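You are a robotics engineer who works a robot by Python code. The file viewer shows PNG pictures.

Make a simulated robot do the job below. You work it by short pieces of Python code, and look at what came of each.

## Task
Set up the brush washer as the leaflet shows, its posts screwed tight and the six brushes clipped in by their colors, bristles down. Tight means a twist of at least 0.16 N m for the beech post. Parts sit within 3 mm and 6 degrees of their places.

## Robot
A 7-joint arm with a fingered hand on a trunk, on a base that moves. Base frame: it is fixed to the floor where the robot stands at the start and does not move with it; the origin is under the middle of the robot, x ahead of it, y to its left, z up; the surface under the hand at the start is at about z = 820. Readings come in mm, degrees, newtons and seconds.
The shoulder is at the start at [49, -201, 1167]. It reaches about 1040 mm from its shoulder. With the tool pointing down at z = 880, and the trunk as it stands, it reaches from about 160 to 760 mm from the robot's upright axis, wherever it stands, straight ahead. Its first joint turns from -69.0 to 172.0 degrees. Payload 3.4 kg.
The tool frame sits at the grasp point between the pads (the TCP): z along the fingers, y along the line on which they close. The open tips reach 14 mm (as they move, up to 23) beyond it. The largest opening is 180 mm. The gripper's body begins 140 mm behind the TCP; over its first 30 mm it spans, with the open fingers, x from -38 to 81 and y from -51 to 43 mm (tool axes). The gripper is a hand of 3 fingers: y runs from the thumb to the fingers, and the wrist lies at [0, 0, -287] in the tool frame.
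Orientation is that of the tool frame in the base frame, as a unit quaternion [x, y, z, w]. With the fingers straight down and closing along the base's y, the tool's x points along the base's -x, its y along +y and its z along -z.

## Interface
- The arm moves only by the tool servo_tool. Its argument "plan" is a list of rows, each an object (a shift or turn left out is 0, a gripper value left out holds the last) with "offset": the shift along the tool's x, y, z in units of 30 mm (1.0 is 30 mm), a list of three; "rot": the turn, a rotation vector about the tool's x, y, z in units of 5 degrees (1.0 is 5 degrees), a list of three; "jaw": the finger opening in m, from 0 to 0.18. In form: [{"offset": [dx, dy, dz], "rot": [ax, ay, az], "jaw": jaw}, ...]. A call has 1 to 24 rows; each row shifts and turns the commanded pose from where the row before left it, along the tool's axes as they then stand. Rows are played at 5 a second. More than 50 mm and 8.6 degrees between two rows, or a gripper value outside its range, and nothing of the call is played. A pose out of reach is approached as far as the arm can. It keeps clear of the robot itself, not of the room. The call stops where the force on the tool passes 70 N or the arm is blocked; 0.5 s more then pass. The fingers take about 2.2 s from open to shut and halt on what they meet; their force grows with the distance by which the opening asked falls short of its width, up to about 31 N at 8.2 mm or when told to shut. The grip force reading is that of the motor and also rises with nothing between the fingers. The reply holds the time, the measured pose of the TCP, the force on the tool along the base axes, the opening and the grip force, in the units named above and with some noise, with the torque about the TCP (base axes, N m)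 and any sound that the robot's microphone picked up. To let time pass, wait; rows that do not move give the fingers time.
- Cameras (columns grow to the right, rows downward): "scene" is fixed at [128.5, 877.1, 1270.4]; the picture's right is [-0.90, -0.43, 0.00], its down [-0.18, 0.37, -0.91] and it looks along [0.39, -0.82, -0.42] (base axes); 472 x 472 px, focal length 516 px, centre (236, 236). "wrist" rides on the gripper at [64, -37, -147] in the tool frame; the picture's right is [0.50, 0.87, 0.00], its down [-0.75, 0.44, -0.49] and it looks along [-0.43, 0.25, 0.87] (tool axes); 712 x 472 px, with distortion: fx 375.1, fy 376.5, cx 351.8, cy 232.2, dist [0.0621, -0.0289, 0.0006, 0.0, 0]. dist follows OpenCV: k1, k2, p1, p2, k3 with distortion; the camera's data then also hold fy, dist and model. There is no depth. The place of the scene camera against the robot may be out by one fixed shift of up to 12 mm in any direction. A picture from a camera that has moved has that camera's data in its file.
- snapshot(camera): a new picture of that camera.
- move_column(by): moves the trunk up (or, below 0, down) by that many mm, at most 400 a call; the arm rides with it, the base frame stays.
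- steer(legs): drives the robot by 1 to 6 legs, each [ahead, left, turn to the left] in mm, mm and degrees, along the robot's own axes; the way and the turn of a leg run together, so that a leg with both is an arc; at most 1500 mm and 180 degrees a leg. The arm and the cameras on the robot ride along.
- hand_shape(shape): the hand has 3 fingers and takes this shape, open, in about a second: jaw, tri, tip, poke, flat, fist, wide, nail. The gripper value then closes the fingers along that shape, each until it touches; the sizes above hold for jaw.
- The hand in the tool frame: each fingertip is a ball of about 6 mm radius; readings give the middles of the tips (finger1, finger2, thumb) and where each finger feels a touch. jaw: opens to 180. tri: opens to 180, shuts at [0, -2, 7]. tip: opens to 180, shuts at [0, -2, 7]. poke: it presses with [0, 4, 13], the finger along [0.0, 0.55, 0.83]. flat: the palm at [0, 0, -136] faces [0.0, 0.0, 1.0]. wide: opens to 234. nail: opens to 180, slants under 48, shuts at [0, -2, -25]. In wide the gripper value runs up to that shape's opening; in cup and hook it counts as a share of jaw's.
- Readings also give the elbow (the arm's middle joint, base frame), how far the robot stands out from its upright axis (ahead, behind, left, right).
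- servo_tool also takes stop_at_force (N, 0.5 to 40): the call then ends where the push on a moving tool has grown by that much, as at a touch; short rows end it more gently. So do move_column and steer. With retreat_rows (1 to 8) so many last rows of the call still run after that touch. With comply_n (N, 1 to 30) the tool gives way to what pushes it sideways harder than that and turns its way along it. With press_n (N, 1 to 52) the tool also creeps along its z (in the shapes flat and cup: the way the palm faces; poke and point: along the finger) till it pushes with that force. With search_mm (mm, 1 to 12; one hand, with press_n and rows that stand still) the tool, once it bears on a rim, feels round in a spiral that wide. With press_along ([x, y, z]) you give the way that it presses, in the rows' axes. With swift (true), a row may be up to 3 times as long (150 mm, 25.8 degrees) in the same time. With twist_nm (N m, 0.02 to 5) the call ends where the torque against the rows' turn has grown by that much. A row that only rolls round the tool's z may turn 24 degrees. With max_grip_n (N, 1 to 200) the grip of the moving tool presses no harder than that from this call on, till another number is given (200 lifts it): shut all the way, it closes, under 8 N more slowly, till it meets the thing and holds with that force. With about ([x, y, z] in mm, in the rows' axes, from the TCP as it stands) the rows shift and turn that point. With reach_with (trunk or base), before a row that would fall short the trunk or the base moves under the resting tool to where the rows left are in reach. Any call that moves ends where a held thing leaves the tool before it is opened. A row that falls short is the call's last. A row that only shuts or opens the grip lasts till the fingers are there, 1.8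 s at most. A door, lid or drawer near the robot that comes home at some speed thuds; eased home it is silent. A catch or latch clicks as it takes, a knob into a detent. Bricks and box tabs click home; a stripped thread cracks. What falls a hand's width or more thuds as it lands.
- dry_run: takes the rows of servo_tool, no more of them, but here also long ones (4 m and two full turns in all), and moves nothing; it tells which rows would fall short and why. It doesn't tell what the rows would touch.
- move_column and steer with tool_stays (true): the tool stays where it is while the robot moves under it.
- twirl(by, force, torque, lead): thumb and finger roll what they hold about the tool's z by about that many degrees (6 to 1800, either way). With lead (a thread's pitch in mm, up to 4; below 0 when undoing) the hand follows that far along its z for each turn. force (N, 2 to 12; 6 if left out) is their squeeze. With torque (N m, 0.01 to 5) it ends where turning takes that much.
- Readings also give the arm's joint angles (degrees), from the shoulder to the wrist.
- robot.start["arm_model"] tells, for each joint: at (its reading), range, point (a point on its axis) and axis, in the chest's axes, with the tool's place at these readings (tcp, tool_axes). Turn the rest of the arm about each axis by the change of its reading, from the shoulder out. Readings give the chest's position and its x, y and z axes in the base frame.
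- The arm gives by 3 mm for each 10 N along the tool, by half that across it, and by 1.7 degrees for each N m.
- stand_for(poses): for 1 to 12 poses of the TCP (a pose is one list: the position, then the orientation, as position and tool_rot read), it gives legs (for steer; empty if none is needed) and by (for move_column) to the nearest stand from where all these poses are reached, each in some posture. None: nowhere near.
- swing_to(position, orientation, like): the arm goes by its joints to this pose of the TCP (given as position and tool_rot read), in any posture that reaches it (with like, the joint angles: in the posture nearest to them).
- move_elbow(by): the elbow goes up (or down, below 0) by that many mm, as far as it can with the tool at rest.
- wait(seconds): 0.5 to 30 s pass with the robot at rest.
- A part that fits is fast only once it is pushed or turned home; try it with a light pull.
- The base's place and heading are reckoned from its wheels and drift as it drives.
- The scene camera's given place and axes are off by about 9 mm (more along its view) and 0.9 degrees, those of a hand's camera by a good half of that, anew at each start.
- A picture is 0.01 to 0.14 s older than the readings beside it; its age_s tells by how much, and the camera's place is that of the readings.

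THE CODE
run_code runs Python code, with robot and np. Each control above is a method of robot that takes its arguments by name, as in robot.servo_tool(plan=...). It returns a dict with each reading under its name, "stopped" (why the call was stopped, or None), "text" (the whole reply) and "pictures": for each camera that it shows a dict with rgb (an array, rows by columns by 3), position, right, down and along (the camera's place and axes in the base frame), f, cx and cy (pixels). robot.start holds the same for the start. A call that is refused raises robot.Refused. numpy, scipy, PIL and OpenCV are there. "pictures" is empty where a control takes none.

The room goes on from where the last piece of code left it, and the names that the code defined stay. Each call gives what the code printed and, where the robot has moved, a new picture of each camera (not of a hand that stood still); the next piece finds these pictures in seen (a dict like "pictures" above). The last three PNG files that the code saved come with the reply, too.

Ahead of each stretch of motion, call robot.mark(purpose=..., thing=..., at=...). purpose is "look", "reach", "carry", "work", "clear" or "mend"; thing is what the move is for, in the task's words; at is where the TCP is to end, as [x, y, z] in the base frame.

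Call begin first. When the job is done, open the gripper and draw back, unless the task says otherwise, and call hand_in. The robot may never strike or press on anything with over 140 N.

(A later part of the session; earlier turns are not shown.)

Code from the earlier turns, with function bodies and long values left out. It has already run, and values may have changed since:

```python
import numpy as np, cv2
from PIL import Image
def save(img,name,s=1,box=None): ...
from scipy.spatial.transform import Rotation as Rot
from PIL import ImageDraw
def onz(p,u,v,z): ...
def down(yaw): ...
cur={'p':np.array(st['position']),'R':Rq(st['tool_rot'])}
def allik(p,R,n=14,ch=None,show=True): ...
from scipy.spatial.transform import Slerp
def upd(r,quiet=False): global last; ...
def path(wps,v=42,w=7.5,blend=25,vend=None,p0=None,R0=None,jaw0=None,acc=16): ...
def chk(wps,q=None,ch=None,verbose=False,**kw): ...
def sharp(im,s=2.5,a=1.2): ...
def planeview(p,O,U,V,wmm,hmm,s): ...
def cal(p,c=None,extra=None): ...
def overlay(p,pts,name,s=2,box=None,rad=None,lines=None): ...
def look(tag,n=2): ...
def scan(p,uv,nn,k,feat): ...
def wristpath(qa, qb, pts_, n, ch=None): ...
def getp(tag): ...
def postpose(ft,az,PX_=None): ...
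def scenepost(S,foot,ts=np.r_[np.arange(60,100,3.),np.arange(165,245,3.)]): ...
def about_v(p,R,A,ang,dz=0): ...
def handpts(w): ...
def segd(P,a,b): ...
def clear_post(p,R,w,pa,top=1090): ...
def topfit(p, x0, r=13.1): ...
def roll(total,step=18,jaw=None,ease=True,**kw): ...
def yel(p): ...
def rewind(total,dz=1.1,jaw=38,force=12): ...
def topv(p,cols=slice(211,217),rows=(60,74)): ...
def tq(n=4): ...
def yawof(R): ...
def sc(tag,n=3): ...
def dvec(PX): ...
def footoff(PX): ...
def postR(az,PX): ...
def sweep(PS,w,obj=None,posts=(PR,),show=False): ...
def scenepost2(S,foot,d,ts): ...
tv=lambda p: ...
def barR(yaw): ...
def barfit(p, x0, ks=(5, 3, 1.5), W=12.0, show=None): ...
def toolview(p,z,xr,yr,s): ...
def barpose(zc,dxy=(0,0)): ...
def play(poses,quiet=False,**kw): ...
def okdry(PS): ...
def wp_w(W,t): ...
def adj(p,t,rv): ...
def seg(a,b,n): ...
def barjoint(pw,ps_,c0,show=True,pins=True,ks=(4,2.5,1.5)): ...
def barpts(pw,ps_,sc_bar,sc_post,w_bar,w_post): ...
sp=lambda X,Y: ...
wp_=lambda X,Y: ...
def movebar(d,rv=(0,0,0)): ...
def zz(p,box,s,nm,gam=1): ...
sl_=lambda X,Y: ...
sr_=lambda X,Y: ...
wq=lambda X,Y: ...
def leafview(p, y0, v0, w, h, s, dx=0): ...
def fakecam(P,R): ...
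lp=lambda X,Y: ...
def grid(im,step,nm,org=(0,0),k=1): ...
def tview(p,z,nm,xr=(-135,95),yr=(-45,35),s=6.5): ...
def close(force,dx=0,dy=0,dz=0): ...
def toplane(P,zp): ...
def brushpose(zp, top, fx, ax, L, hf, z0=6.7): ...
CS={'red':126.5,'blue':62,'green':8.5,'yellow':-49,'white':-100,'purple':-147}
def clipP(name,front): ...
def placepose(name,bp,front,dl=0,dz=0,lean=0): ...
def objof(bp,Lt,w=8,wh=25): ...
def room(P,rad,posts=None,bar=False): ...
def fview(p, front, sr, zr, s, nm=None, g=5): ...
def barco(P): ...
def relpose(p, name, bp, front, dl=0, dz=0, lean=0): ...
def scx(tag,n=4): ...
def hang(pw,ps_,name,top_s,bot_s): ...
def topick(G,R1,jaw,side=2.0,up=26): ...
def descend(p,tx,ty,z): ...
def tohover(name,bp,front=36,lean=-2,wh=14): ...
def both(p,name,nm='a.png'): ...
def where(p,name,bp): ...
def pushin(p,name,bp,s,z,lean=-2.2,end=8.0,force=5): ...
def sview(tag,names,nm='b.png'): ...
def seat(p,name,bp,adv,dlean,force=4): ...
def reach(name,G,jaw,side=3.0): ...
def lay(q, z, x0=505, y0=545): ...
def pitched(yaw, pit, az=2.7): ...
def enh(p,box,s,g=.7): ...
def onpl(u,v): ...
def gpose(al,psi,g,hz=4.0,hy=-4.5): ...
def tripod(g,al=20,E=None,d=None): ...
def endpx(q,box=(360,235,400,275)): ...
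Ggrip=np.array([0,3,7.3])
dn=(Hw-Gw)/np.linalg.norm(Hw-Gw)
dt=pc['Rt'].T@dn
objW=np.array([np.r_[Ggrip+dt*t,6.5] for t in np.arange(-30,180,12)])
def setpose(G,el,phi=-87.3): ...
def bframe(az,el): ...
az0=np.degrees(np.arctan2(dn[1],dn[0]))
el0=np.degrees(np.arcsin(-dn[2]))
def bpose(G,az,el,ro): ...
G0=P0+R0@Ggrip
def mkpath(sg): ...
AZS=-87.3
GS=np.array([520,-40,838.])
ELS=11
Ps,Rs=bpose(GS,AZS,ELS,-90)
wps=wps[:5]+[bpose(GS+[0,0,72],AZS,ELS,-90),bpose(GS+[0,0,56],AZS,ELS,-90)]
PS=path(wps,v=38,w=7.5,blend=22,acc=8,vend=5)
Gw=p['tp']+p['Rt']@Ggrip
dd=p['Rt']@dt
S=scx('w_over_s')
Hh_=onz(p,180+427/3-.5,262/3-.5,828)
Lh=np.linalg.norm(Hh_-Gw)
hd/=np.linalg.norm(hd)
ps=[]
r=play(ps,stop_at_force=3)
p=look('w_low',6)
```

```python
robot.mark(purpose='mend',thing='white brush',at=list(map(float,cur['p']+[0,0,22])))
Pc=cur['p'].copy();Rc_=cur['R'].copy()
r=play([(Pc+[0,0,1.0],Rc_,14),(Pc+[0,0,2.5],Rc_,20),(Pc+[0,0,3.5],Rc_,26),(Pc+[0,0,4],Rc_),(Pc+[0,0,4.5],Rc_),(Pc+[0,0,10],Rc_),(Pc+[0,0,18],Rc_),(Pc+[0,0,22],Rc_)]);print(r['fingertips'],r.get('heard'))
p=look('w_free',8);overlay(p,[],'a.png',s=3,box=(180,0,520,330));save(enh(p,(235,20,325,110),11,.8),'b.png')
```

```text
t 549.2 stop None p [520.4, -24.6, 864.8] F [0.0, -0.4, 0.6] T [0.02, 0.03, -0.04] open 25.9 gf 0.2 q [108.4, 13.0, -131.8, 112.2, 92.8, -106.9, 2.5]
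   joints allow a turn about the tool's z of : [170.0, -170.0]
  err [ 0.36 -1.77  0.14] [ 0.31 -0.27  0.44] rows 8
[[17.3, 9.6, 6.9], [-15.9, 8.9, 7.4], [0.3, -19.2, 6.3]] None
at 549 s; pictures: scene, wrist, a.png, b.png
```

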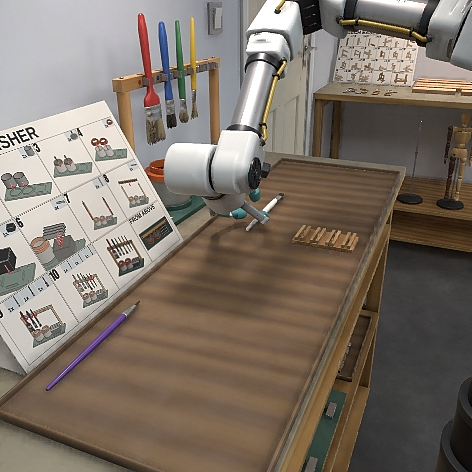

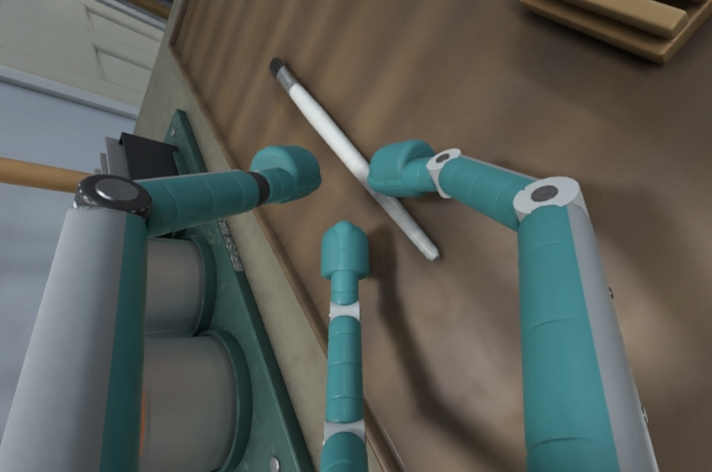

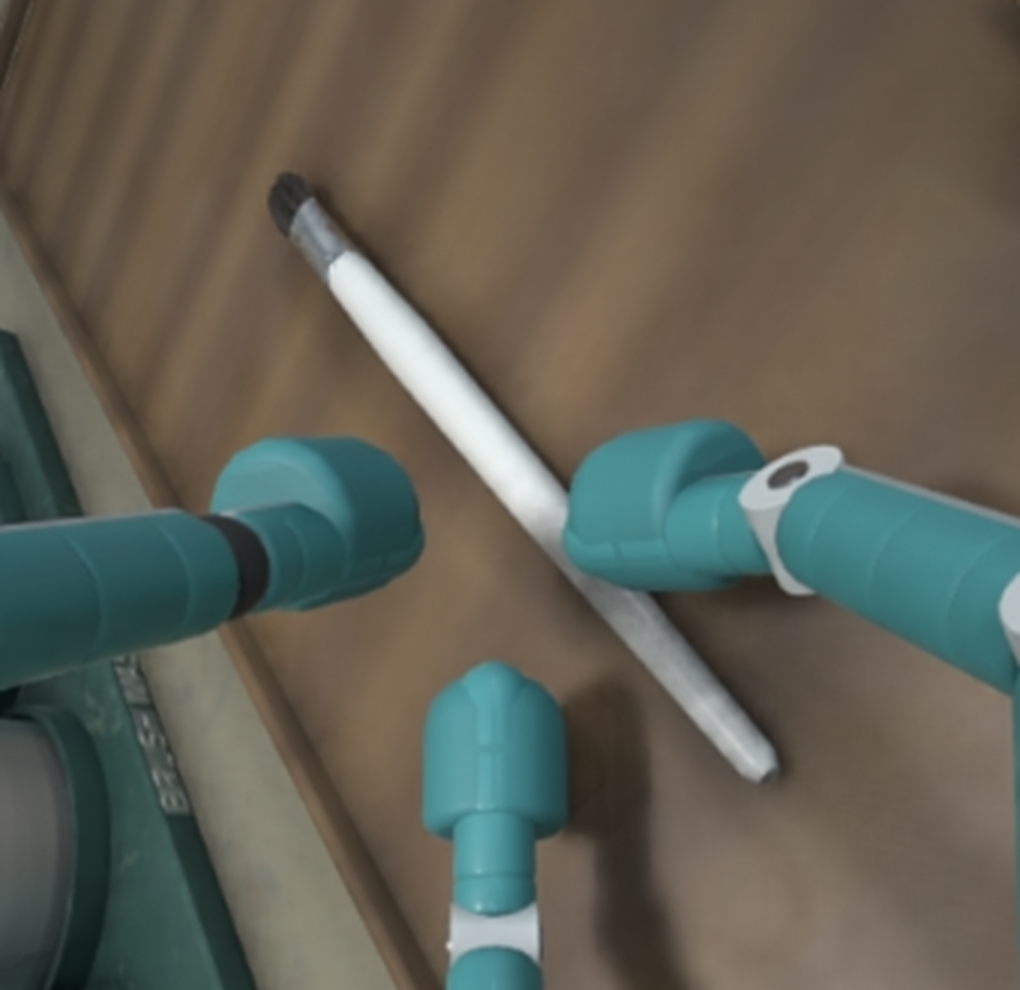

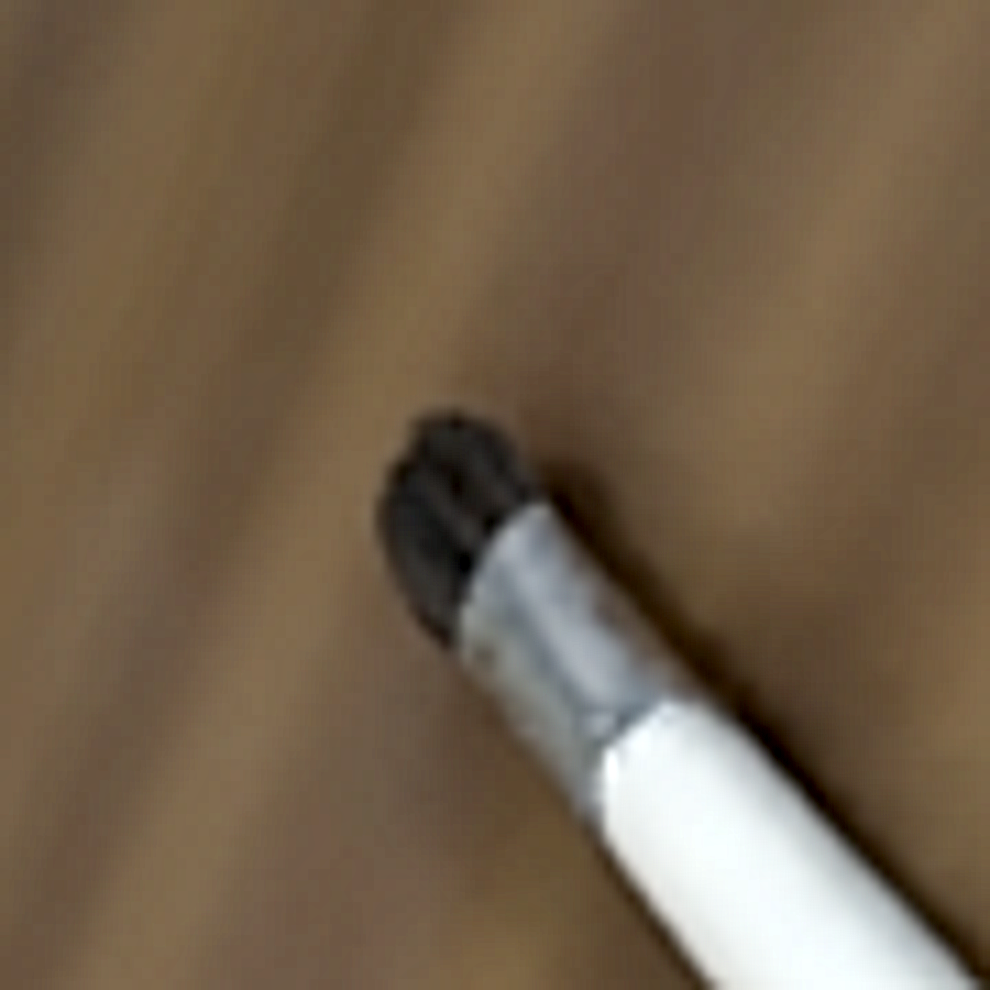

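```python
pfree=p
Ew=onz(p,180+768/3-.5,772/3-.5,829.3);Fw=onz(p,235+645/11-.5,20+757/11-.5,831.5);Mw=onz(p,235+503/11-.5,20+577/11-.5,831.5);Tw=onz(p,235+425/11-.5,20+432/11-.5,831.5)
print(Ew,Fw,Mw,Tw,[np.linalg.norm(x-Ew).round(1) for x in(Fw,Mw,Tw)])
hd=(Fw-Ew)*[1,1,0];hd/=np.linalg.norm(hd);print(np.degrees(np.arctan2(hd[1],hd[0])))
lf=np.array([-hd[1],hd[0],0])
a_=onz(p,235+458/11-.5,20+650/11-.5,831.5);b_=onz(p,235+548/11-.5,20+503/11-.5,831.5);v=a_-b_;vd=Mw-p['position']
print('mouth across',v@lf,'along',v@hd,'view',vd@hd,vd@lf,vd[2])
sl_h=(vd@hd)/-vd[2];sl_l=(vd@lf)/-vd[2];dz=(v@hd)/sl_h;print('left side higher by',dz,'roll',np.degrees(np.arctan2(dz,v@lf-dz*sl_l)))
def lay2(q,O,u,v,L,Wd,s):
    im=np.array(planeview(q,O,u,v,L,Wd,s));I=Image.fromarray(np.clip(sharp(im.astype(float),s*.6,.8)*1.3,0,255).astype(np.uint8));D=ImageDraw.Draw(I,'RGBA')
    for x in range(0,L,10): D.line([x*s,0,x*s,I.height],fill=(255,255,0,70))
    D.line([0,Wd*s/2,I.width,Wd*s/2],fill=(255,255,0,70));return np.array(I)
yg=cal(getp('y_gr')[0]);u0=np.array([np.sin(np.radians(2.7)),-np.cos(np.radians(2.7)),0]);v0=np.array([-u0[1],u0[0],0])
save(np.vstack([lay2(p,Fw-hd*20+lf*12,hd,-lf,85,24,16),lay2(yg,np.array([560,545,831])+u0*150-v0*33.5,u0,-v0,85,24,16)]),'a.png')
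```

```text
[517.39   9.2  829.3 ] [ 522.44 -163.27  831.5 ] [ 522.85 -189.99  831.5 ] [ 520.92 -208.79  831.5 ] [np.float64(172.6), np.float64(199.3), np.float64(218.0)]
-88.32408416878032
mouth across 12.154967876096613 along 2.6595785441386917 view 275.95271460131397 62.37555924090938 -146.9612341165207
left side higher by 1.4163837657518026 roll 6.989031892190987
at 549 s; pictures: a.png
```

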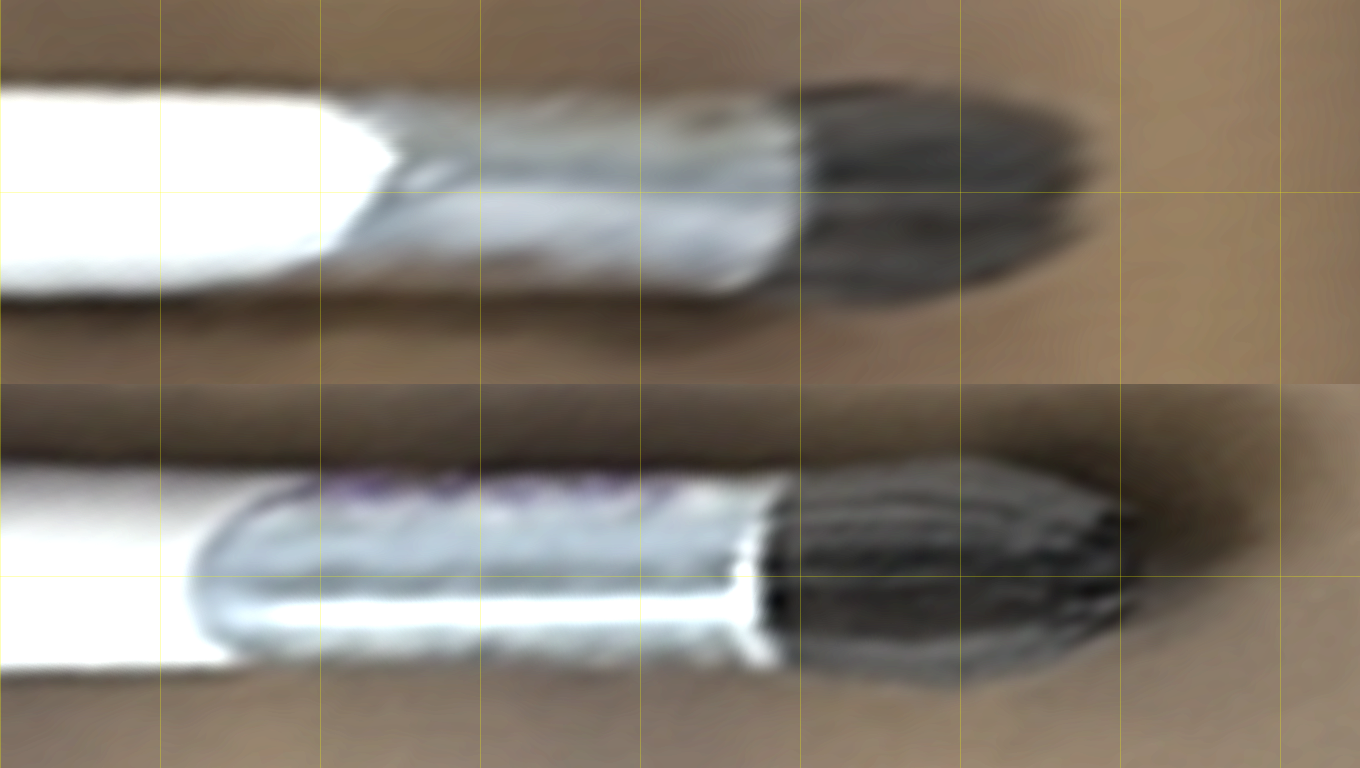

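```python
Gp=Ew+hd*85;Ph=np.array([Gp[0]-5.0,Gp[1],864.]);Rh=down(91.9)
sl=Slerp([0,1],Rot.from_matrix([cur['R'],Rh]))
wps=[(cur['p']*.65+Ph*.35+[0,0,14],sl(.35).as_matrix()),(cur['p']*.2+Ph*.8+[0,0,12],sl(.85).as_matrix()),(Ph,Rh)]
PS=path(wps,v=40,w=7.8,blend=22,acc=12,vend=8);print(len(PS));sweep(PS,26);assert okdry(PS)
robot.mark(purpose='mend',thing='white brush',at=[float(Ph[0]),float(Ph[1]),839.])
r=play(PS)
p=look('w_hov2',6);tview(p,p['tp'][2]-831.5,'a.png');print(p['tp'],yawof(p['Rt']),p['Rt'][:,2],r['fingertips'])
```

```text
16
{'leaf': 67, 'wall': 281, 'jars': 94, 'post': 191, 'z': 844, 'bar': 178, 'hung': 153}
t 552.7 stop None p [515.2, -75.8, 862.7] F [-0.3, 0.5, -0.1] T [0.03, 0.01, 0.04] open 25.9 gf 0.0 q [113.5, 63.6, -119.3, 126.5, 89.3, -75.4, -118.7]
   joints allow a turn about the tool's z of : [290.0, -50.0]
  err [ 0.32 -0.03 -1.3 ] [ 0.09 -0.24  0.04] rows 16
[514.53 -76.09 863.05] 91.91581981150068 [ 0.  0. -1.] [[17.3, 9.6, 6.9], [-15.9, 8.9, 7.4], [0.3, -19.2, 6.3]]
at 553 s; pictures: scene, wrist, a.png
```

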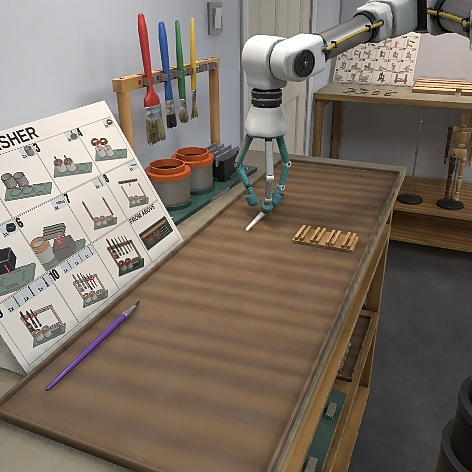

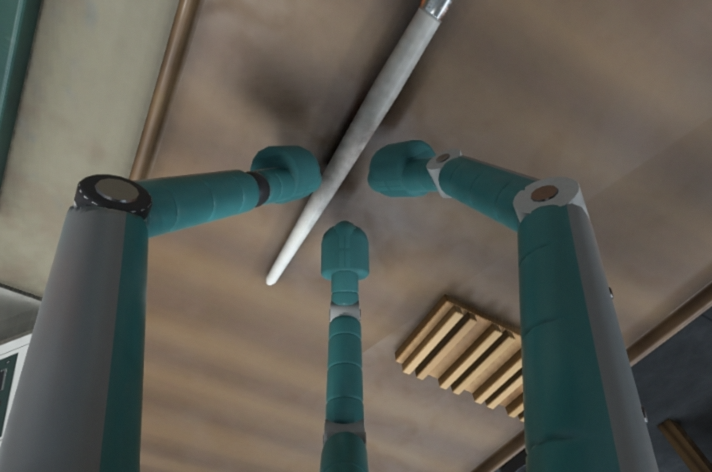

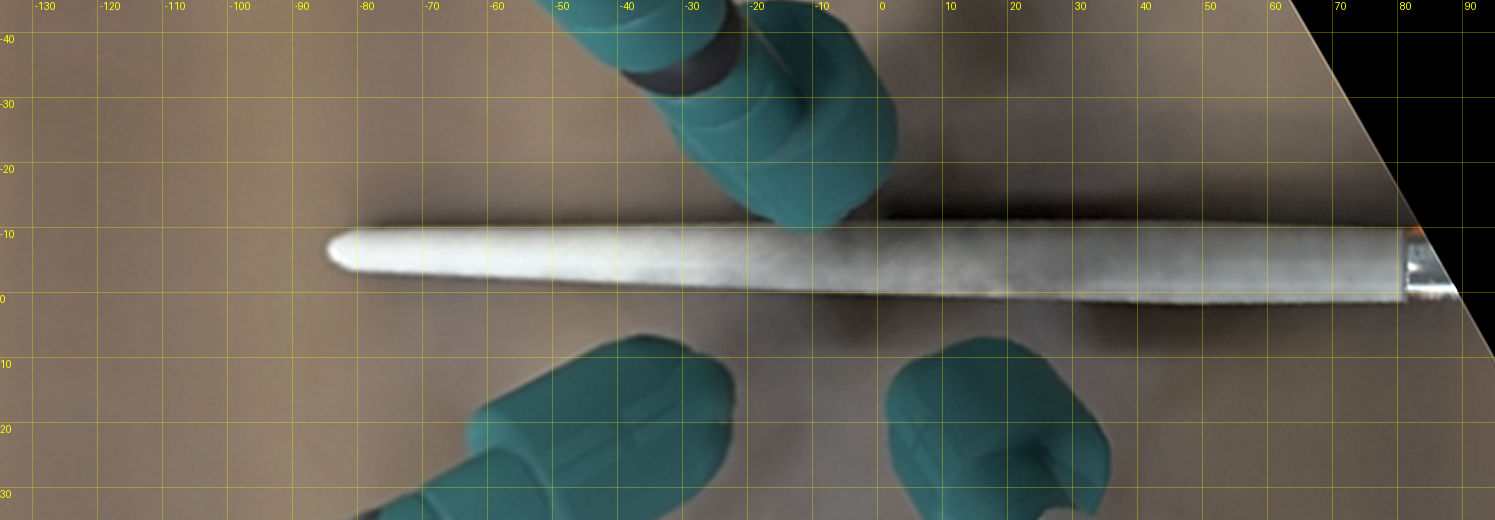

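```python
d=p['Rt']@np.array([0,-0.8,0]);T=cur['p']+[d[0],d[1],841.8-p['tp'][2]]
r=play([(T+[0,0,dz],cur['R']) for dz in (16,10,5,2,0)],stop_at_force=4)
r=play([(cur['p'],cur['R'])]*5,press_n=4);print(r['text'][:600])
```

```text
t 554.2 stop None p [514.3, -77.0, 843.8] F [-0.2, -0.3, -0.7] T [0.03, 0.0, 0.02] open 25.9 gf 0.0 q [111.1, 63.3, -120.0, 126.0, 87.0, -73.7, -118.3]
   joints allow a turn about the tool's z of : [290.0, -50.0]
  err [-1.38 -1.26  1.05] [ 0.01 -0.32  0.04] rows 5
t 555.3 stop None p [515.7, -75.7, 838.7] F [0.3, -0.2, 3.7] T [0.01, 0.05, -0.01] open 26.4 gf 0.0 q [110.6, 63.2, -120.1, 125.9, 86.3, -73.3, -118.1]
   mean force : [0.12, -0.15, 1.12]
   touch : [[16.0, 9.5, 13.6], [-15.3, 10.6, 14.0], None]
   joints allow a turn about the tool's z of : [290.0, -50.0]
  err [0. 0. 0.] [0. 0. 0.] rows 5
time_s: 555.3
position: [515.7, -75.7, 838.7]
tool_rot: [0.718, -0.696, 0.003, -0.003]
force: [0.3, -0.2, 3.7]
mean force: [0.12, -0.15, 1.12]
wrist_torque: [0.01, 0.05, -0.01]
opening: 26.4
gripper_force: 0.0
shape: jaw
fingertips: [[16.3, 10.0, 7.3], [-15.9, 8.9, 7.4], [0.3, -19.2, 6.3]]
touch: [[16.0, 9.5, 13.6], [-15.3, 10.6, 14.0], -]
joint angles: [110.6, 63.2, -120.1, 125.9, 86.3, -73.3, -118.1]
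elbow: [269.3, -331.5, 1235.0]
joints allow a turn about the tool's z of: [290.0, -50.0]
trunk travel left (down, up): [-300.0, 243.0]
robot x, y, heading: [8.8, 191.7, 2.5]
stands out: [563.0,
at 555 s; pictures: scene, wrist
```

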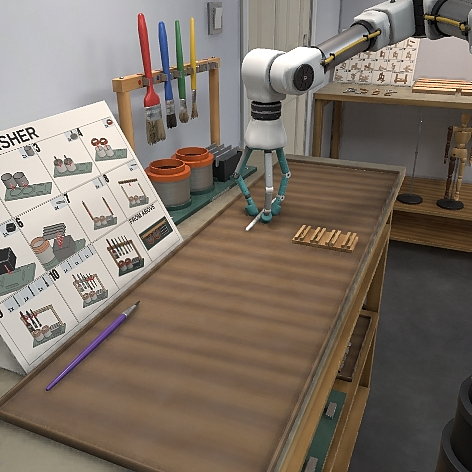

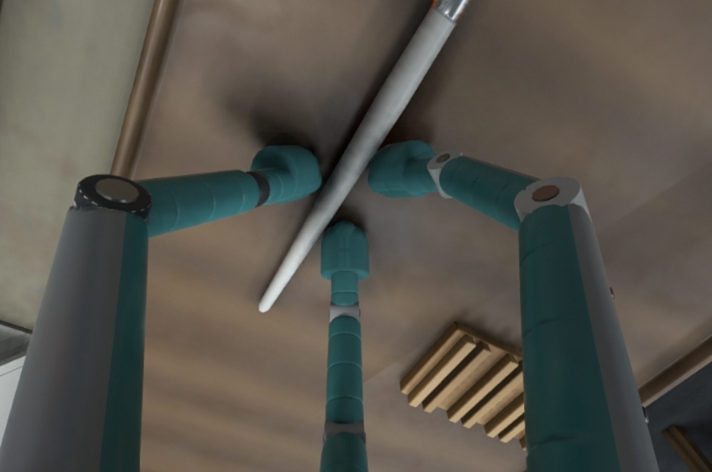

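```python
r=play([(cur['p'],cur['R'],0)]+[(cur['p'],cur['R'])]*3,press_n=4,max_grip_n=8);print(r['fingertips'],r['touch'],r['gripper_force'],r['force'])
p=look('w_gr2',6);tview(p,7.5,'a.png');print(p['tp'])
```

```text
t 557.1 stop None p [515.0, -75.7, 838.2] F [0.1, -0.5, 2.3] T [-0.02, -0.06, 0.0] open 13.5 gf 7.7 q [110.4, 63.2, -120.1, 125.9, 86.2, -73.2, -118.1]
   mean force : [-0.09, -0.62, 3.82]
   touch : [[3.7, 1.4, 5.4], [-4.2, 1.8, 6.2], [0.1, -10.0, 7.6]]
   joints allow a turn about the tool's z of : [290.0, -50.0]
  err [0. 0. 0.] [0. 0. 0.] rows 4
[[5.6, 5.1, 5.5], [-6.0, 4.8, 5.2], [-0.2, -12.7, 6.3]] [[3.7, 1.4, 5.4], [-4.2, 1.8, 6.2], [0.1, -10.0, 7.6]] 7.7 [0.1, -0.5, 2.3]
[514.94 -75.99 838.17]
at 557 s; pictures: scene, wrist, a.png
```

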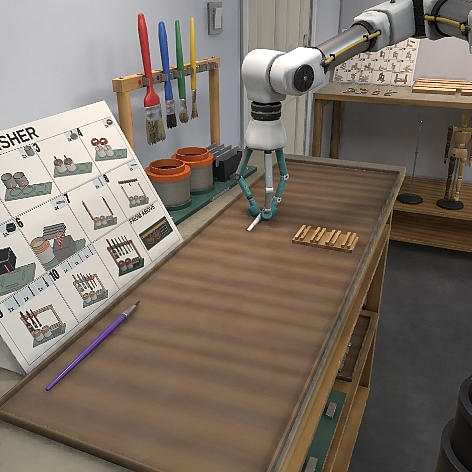

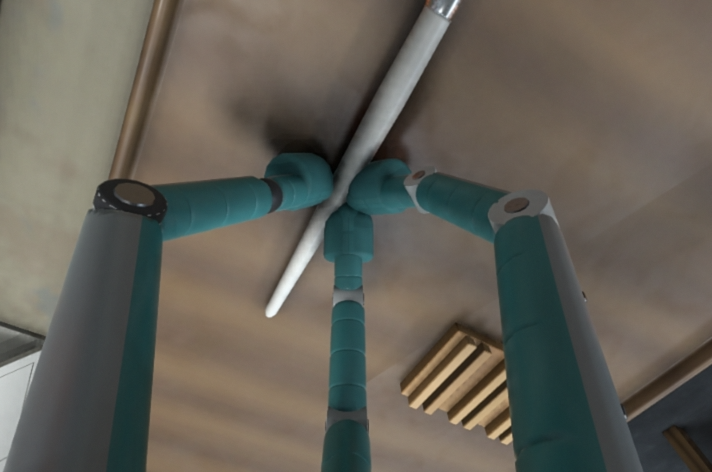

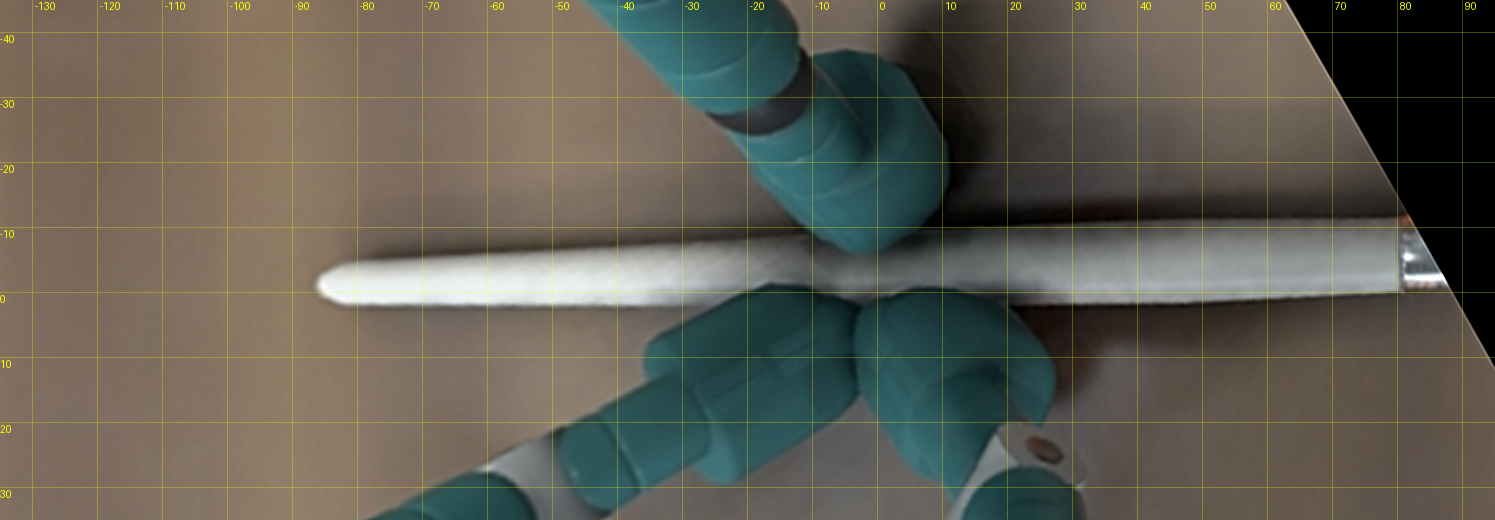

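```python
robot.mark(purpose='mend',thing='white brush',at=list(map(float,cur['p']+[0,0,25])))
Pc=cur['p'].copy()
r=play([(Pc+[0,0,dz],cur['R']) for dz in (4,11,19,25)]);print(r['fingertips'])
pa=look('w_up1',4)
r=upd(robot.wait(seconds=2));print(r['fingertips'])
pb=look('w_up2',4)
save(np.vstack([tview(pa,7.5,None),tview(pb,7.5,None)]),'a.png')
```

```text
t 558.5 stop None p [514.7, -75.5, 862.7] F [0.2, -0.2, 0.1] T [0.04, 0.01, 0.04] open 12.9 gf 8.2 q [112.5, 63.6, -118.2, 126.4, 89.1, -75.9, -118.5]
   touch : [None, None, [0.6, -8.1, 6.8]]
   joints allow a turn about the tool's z of : [290.0, -50.0]
  err [-0.3  0.2 -0.5] [0.08 0.24 0.16] rows 4
[[2.7, 4.7, 5.7], [-4.8, 4.9, 4.6], [-0.1, -12.8, 5.4]]
t 560.5 stop None p [515.0, -75.6, 862.6] F [-0.7, -0.3, -0.4] T [-0.01, 0.02, -0.04] open 12.9 gf 8.2 q [112.5, 63.6, -118.2, 126.4, 89.1, -75.9, -118.5]
   mean force : [-0.21, -0.05, -0.28]
   touch : [None, None, [0.1, -7.8, 6.8]]
[[2.7, 4.7, 5.7], [-4.8, 4.9, 4.6], [-0.1, -12.8, 5.4]]
at 560 s; pictures: scene, wrist, a.png
```

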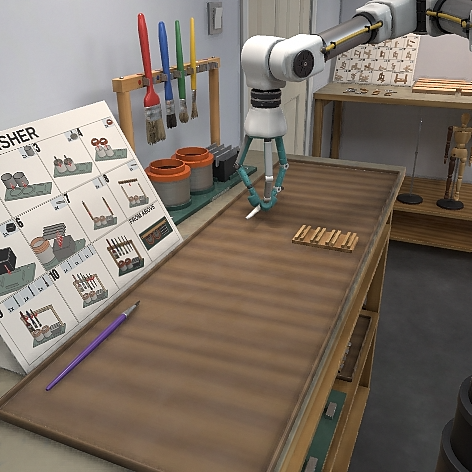

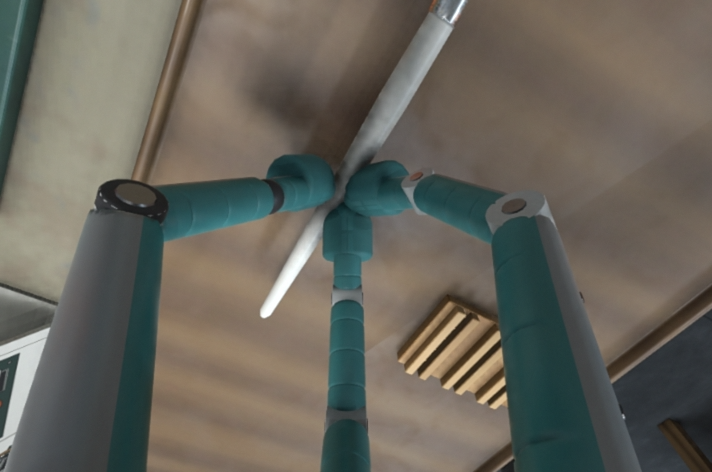

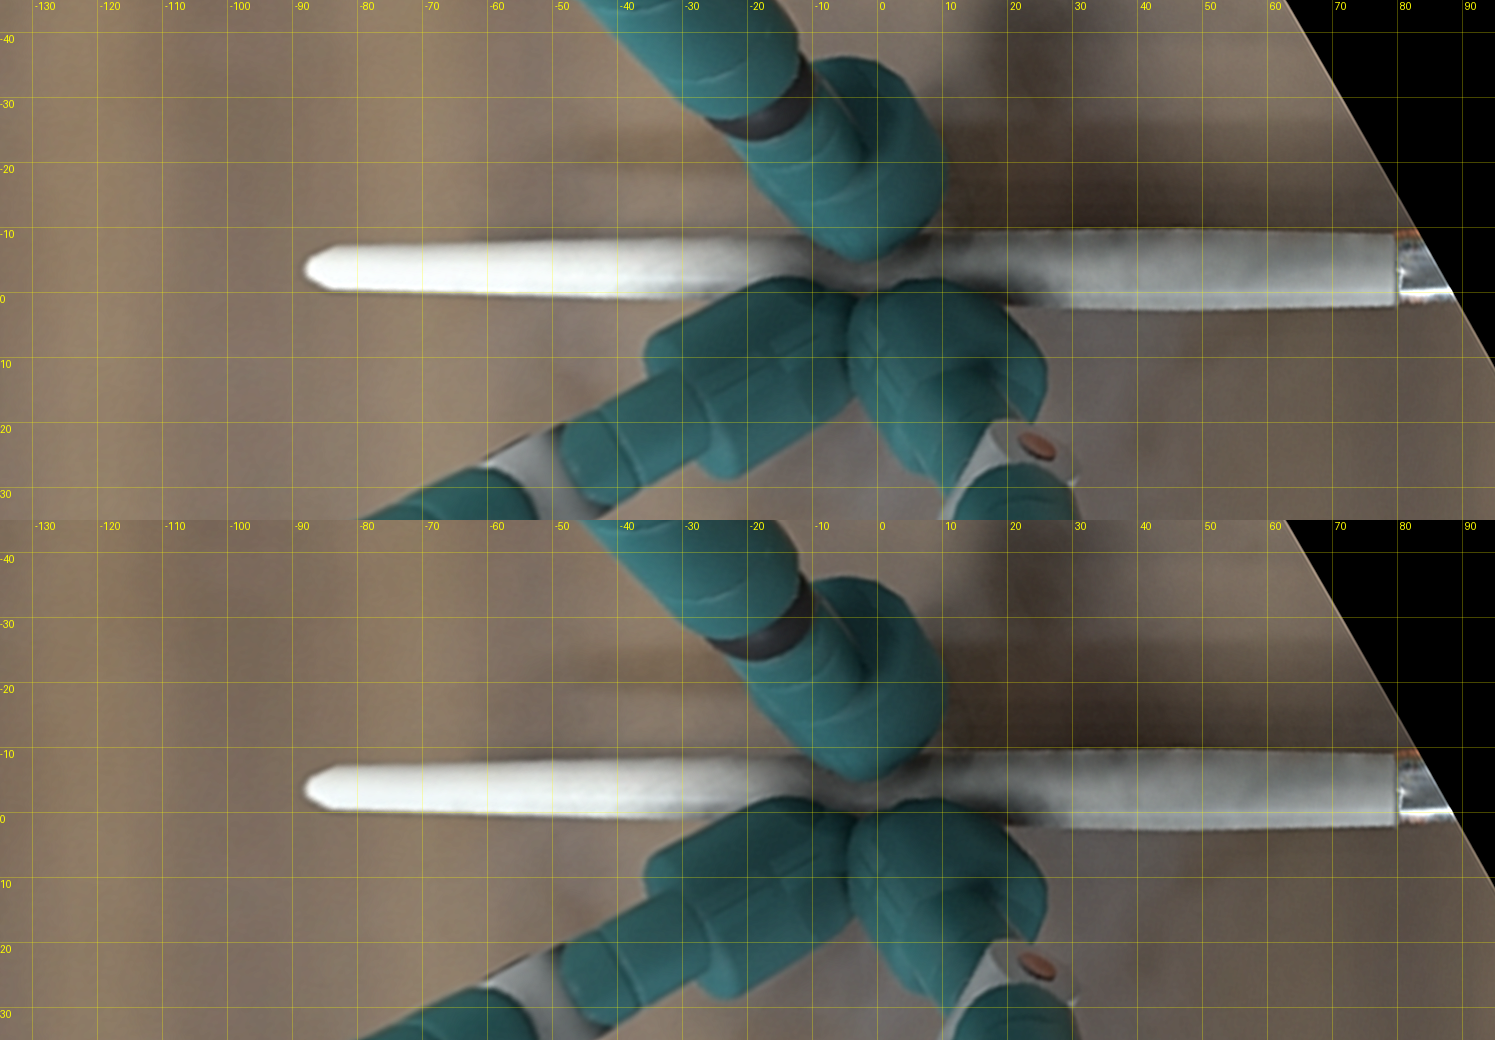

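```python
CS['white']=-99.3
bp=brushpose(7.5,np.array([-88.2,-3.5]),79.7,np.array([79.5,-3.5]),166.6,3,z0=8.2)
PS=tohover('white',bp,front=35,lean=-2.0,wh=8)
assert okdry(PS)
robot.mark(purpose='carry',thing='white brush',at=list(map(float,PS[-1][0])))
r=play(PS);print(r['fingertips'])
p=look('w_h2',4);both(p,'white');where(p,'white',bp)
S=scx('w_h2_s');d=p['Rt']@bp['d'];T=p['tp']+p['Rt']@bp['top'];overlay(S,[],'b.png',s=8,box=(130,5,260,160),lines=[[T,T+d*215]])
```

```text
pinch y -3.4, 87.0 below the end; yaw 0.3 pitch 1.3
24
{'leaf': 140, 'wall': 143, 'jars': 63, 'post': 71, 'z': 884, 'bar': 8, 'hung': 27}
chk worst 0.0 margin 9.0 end q [ 81.33  90.22 -96.48 108.46 -44.08 -29.39  41.09]
t 566.4 stop None p [720.7, -258.0, 1119.3] F [0.4, 0.1, 0.1] T [-0.01, 0.0, 0.0] open 12.4 gf 7.8 q [112.3, 89.8, -127.0, 109.5, -41.3, -29.5, 38.0]
   touch : [None, None, [-0.2, -8.0, 6.8]]
   joints allow a turn about the tool's z of : [130.0, -210.0]
  err [ 0.98  1.32 -0.98] [0.1  0.67 0.53] rows 24
[[2.6, 5.1, 6.0], [-5.6, 5.1, 4.9], [-0.4, -11.1, 5.7]]
clip point [-98.26  33.74  -0.75] lean fwd 1.4 side 0.1
at 566 s; pictures: scene, wrist, a.png, b.png
```

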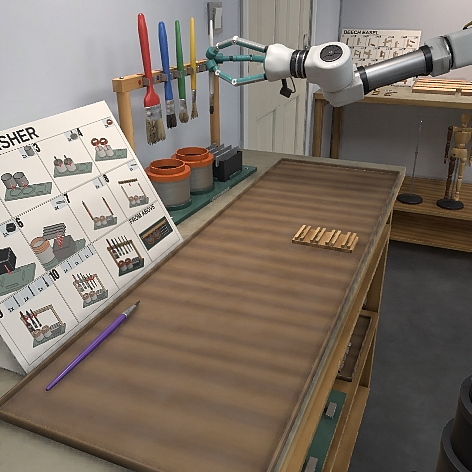

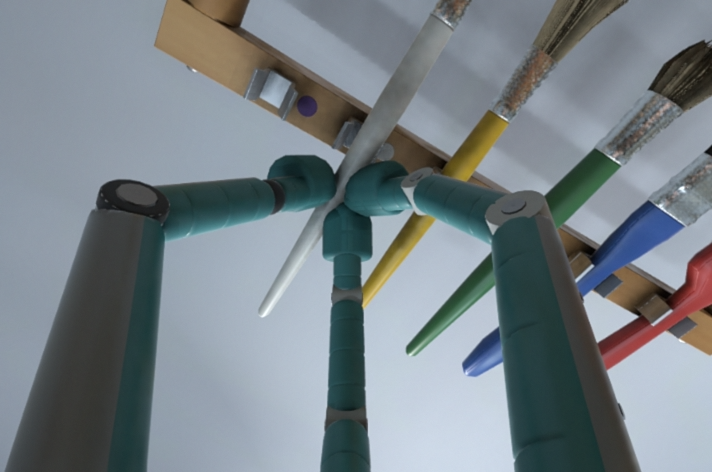

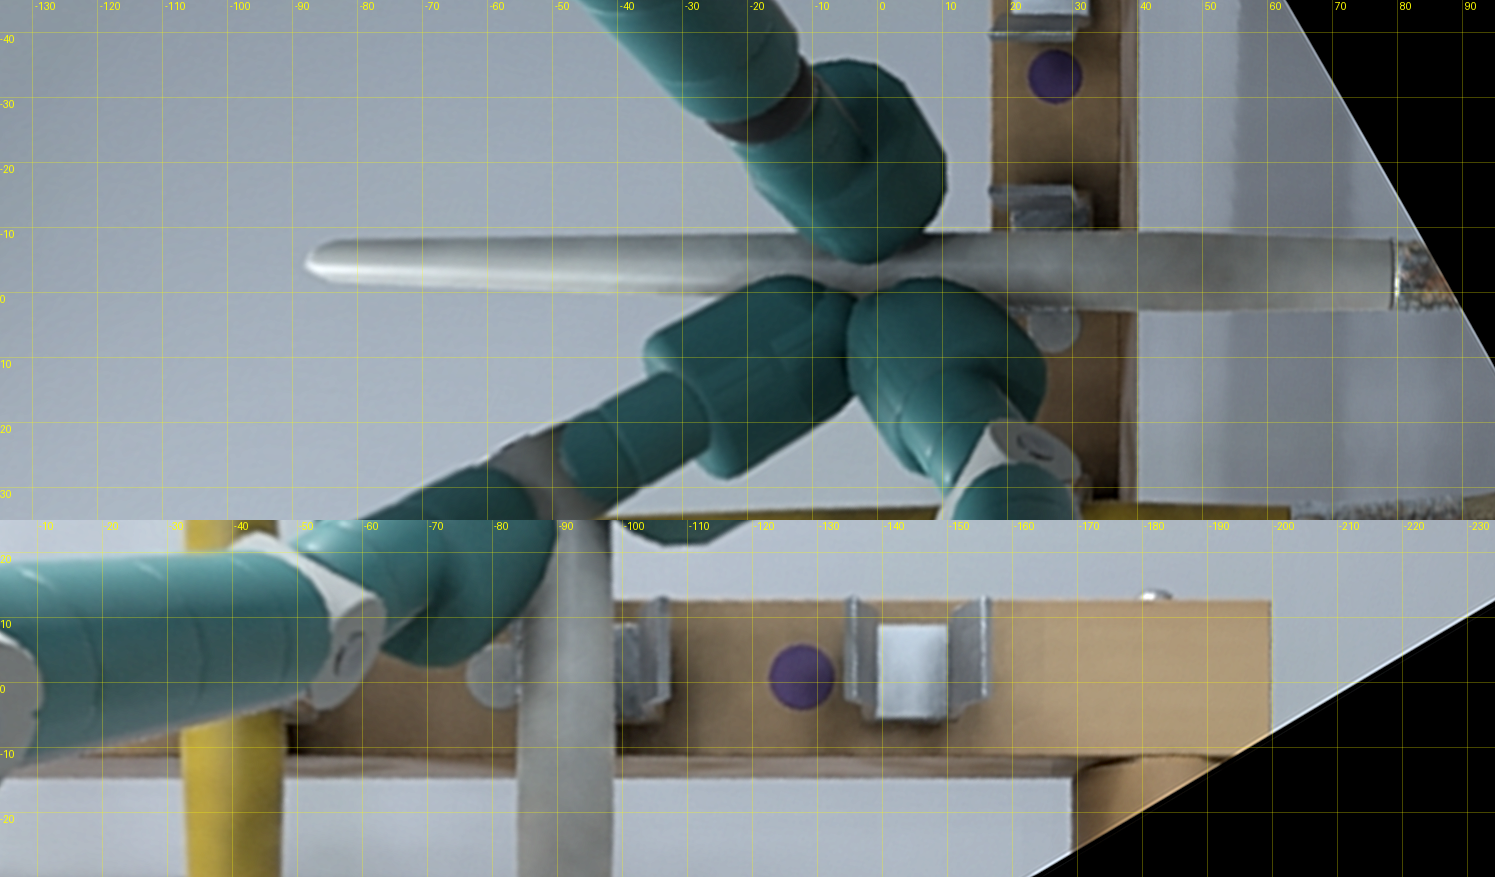

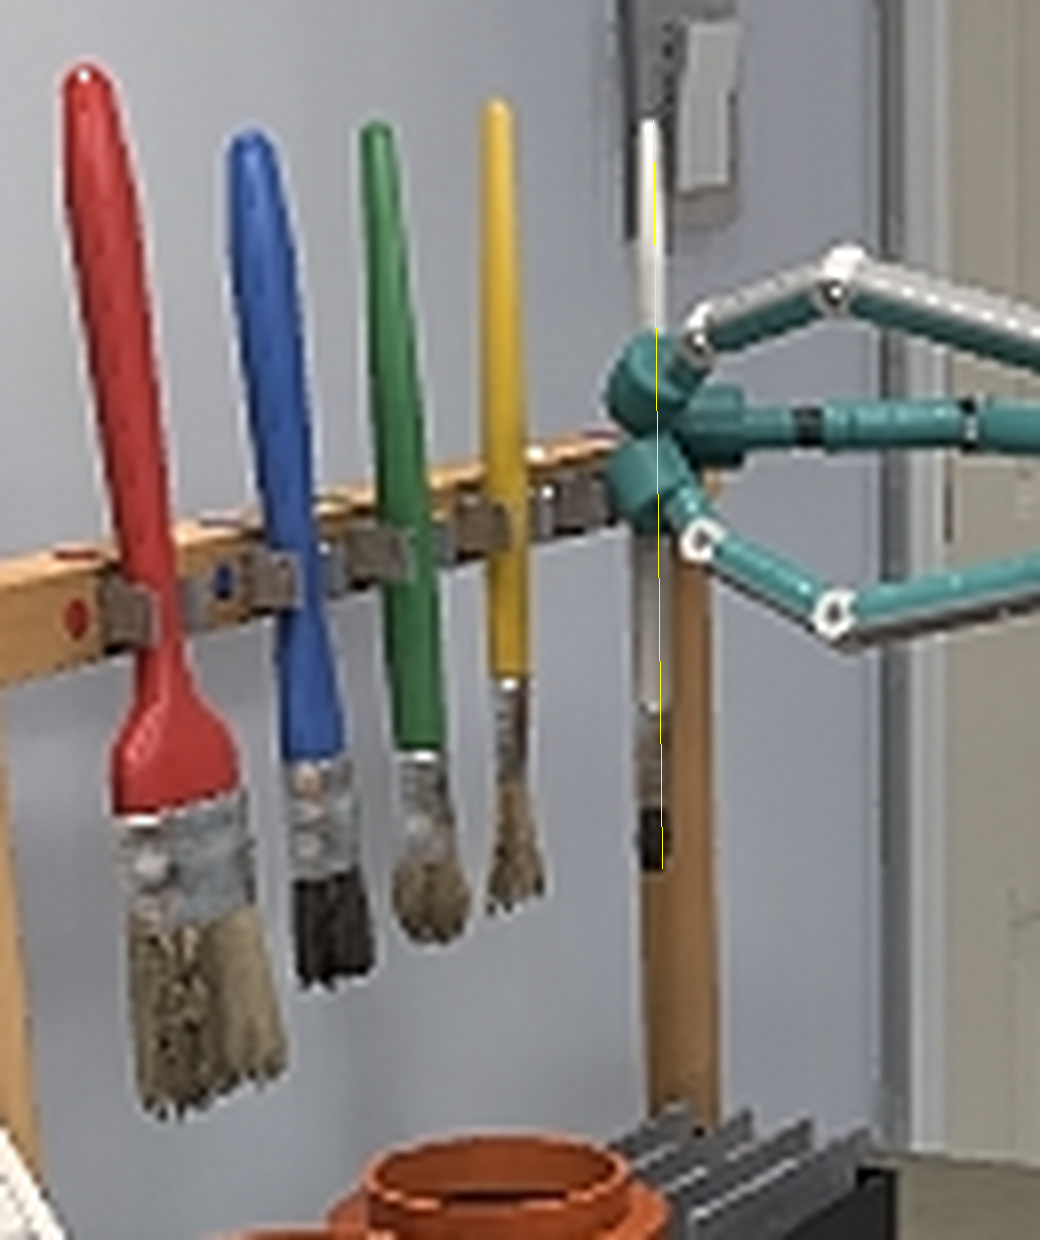

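```python
bp=brushpose(7.5,np.array([-88,-4.5]),79.4,np.array([79.3,-2.6]),166.6,3,z0=8.6)
where(p,'white',bp);cam=barco(p['position']);print(cam)
sW=cam[0]+(-95.55-cam[0])*(cam[1]-20)/cam[1];sP=cam[0]+(-145.5-cam[0])*(cam[1]-20)/cam[1];print(sW,sP)
r=pushin(p,'white',bp,sW,0.9,lean=-1.8,end=8.2,force=5);print(r.get('heard'),r['force'],r['opening'])
p=look('w_in',4);both(p,'white');where(p,'white',bp);S=sview('w_in_s',['red','blue','green','yellow','white'])
```

```text
pinch y -3.3, 87.3 below the end; yaw 0.9 pitch 1.3
clip point [-97.94  33.37  -0.5 ] lean fwd 1.3 side 0.7
[-130.81  196.6   -43.29]
-99.13660333051908 -144.00526630043953
t 568.9 stop None p [744.8, -258.2, 1120.0] F [-3.9, -1.4, 0.5] T [-0.01, 0.03, 0.02] open 12.4 gf 8.2 q [111.2, 85.9, -126.7, 105.6, -42.6, -30.7, 41.0]
   touch : [None, None, [0.2, -7.7, 7.3]]
   joints allow a turn about the tool's z of : [130.0, -220.0]
  err [ 0.1   2.5  -1.56] [0.14 0.36 0.36] rows 11
[[3.2, 3.4, 5.4], [-5.6, 5.1, 4.9], [-0.4, -11.1, 5.7]]
None [-3.9, -1.4, 0.5] 12.4
clip point [-98.46   9.57   0.15] lean fwd 2.1 side 0.1
at 569 s; pictures: scene, wrist, a.png, b.png
```

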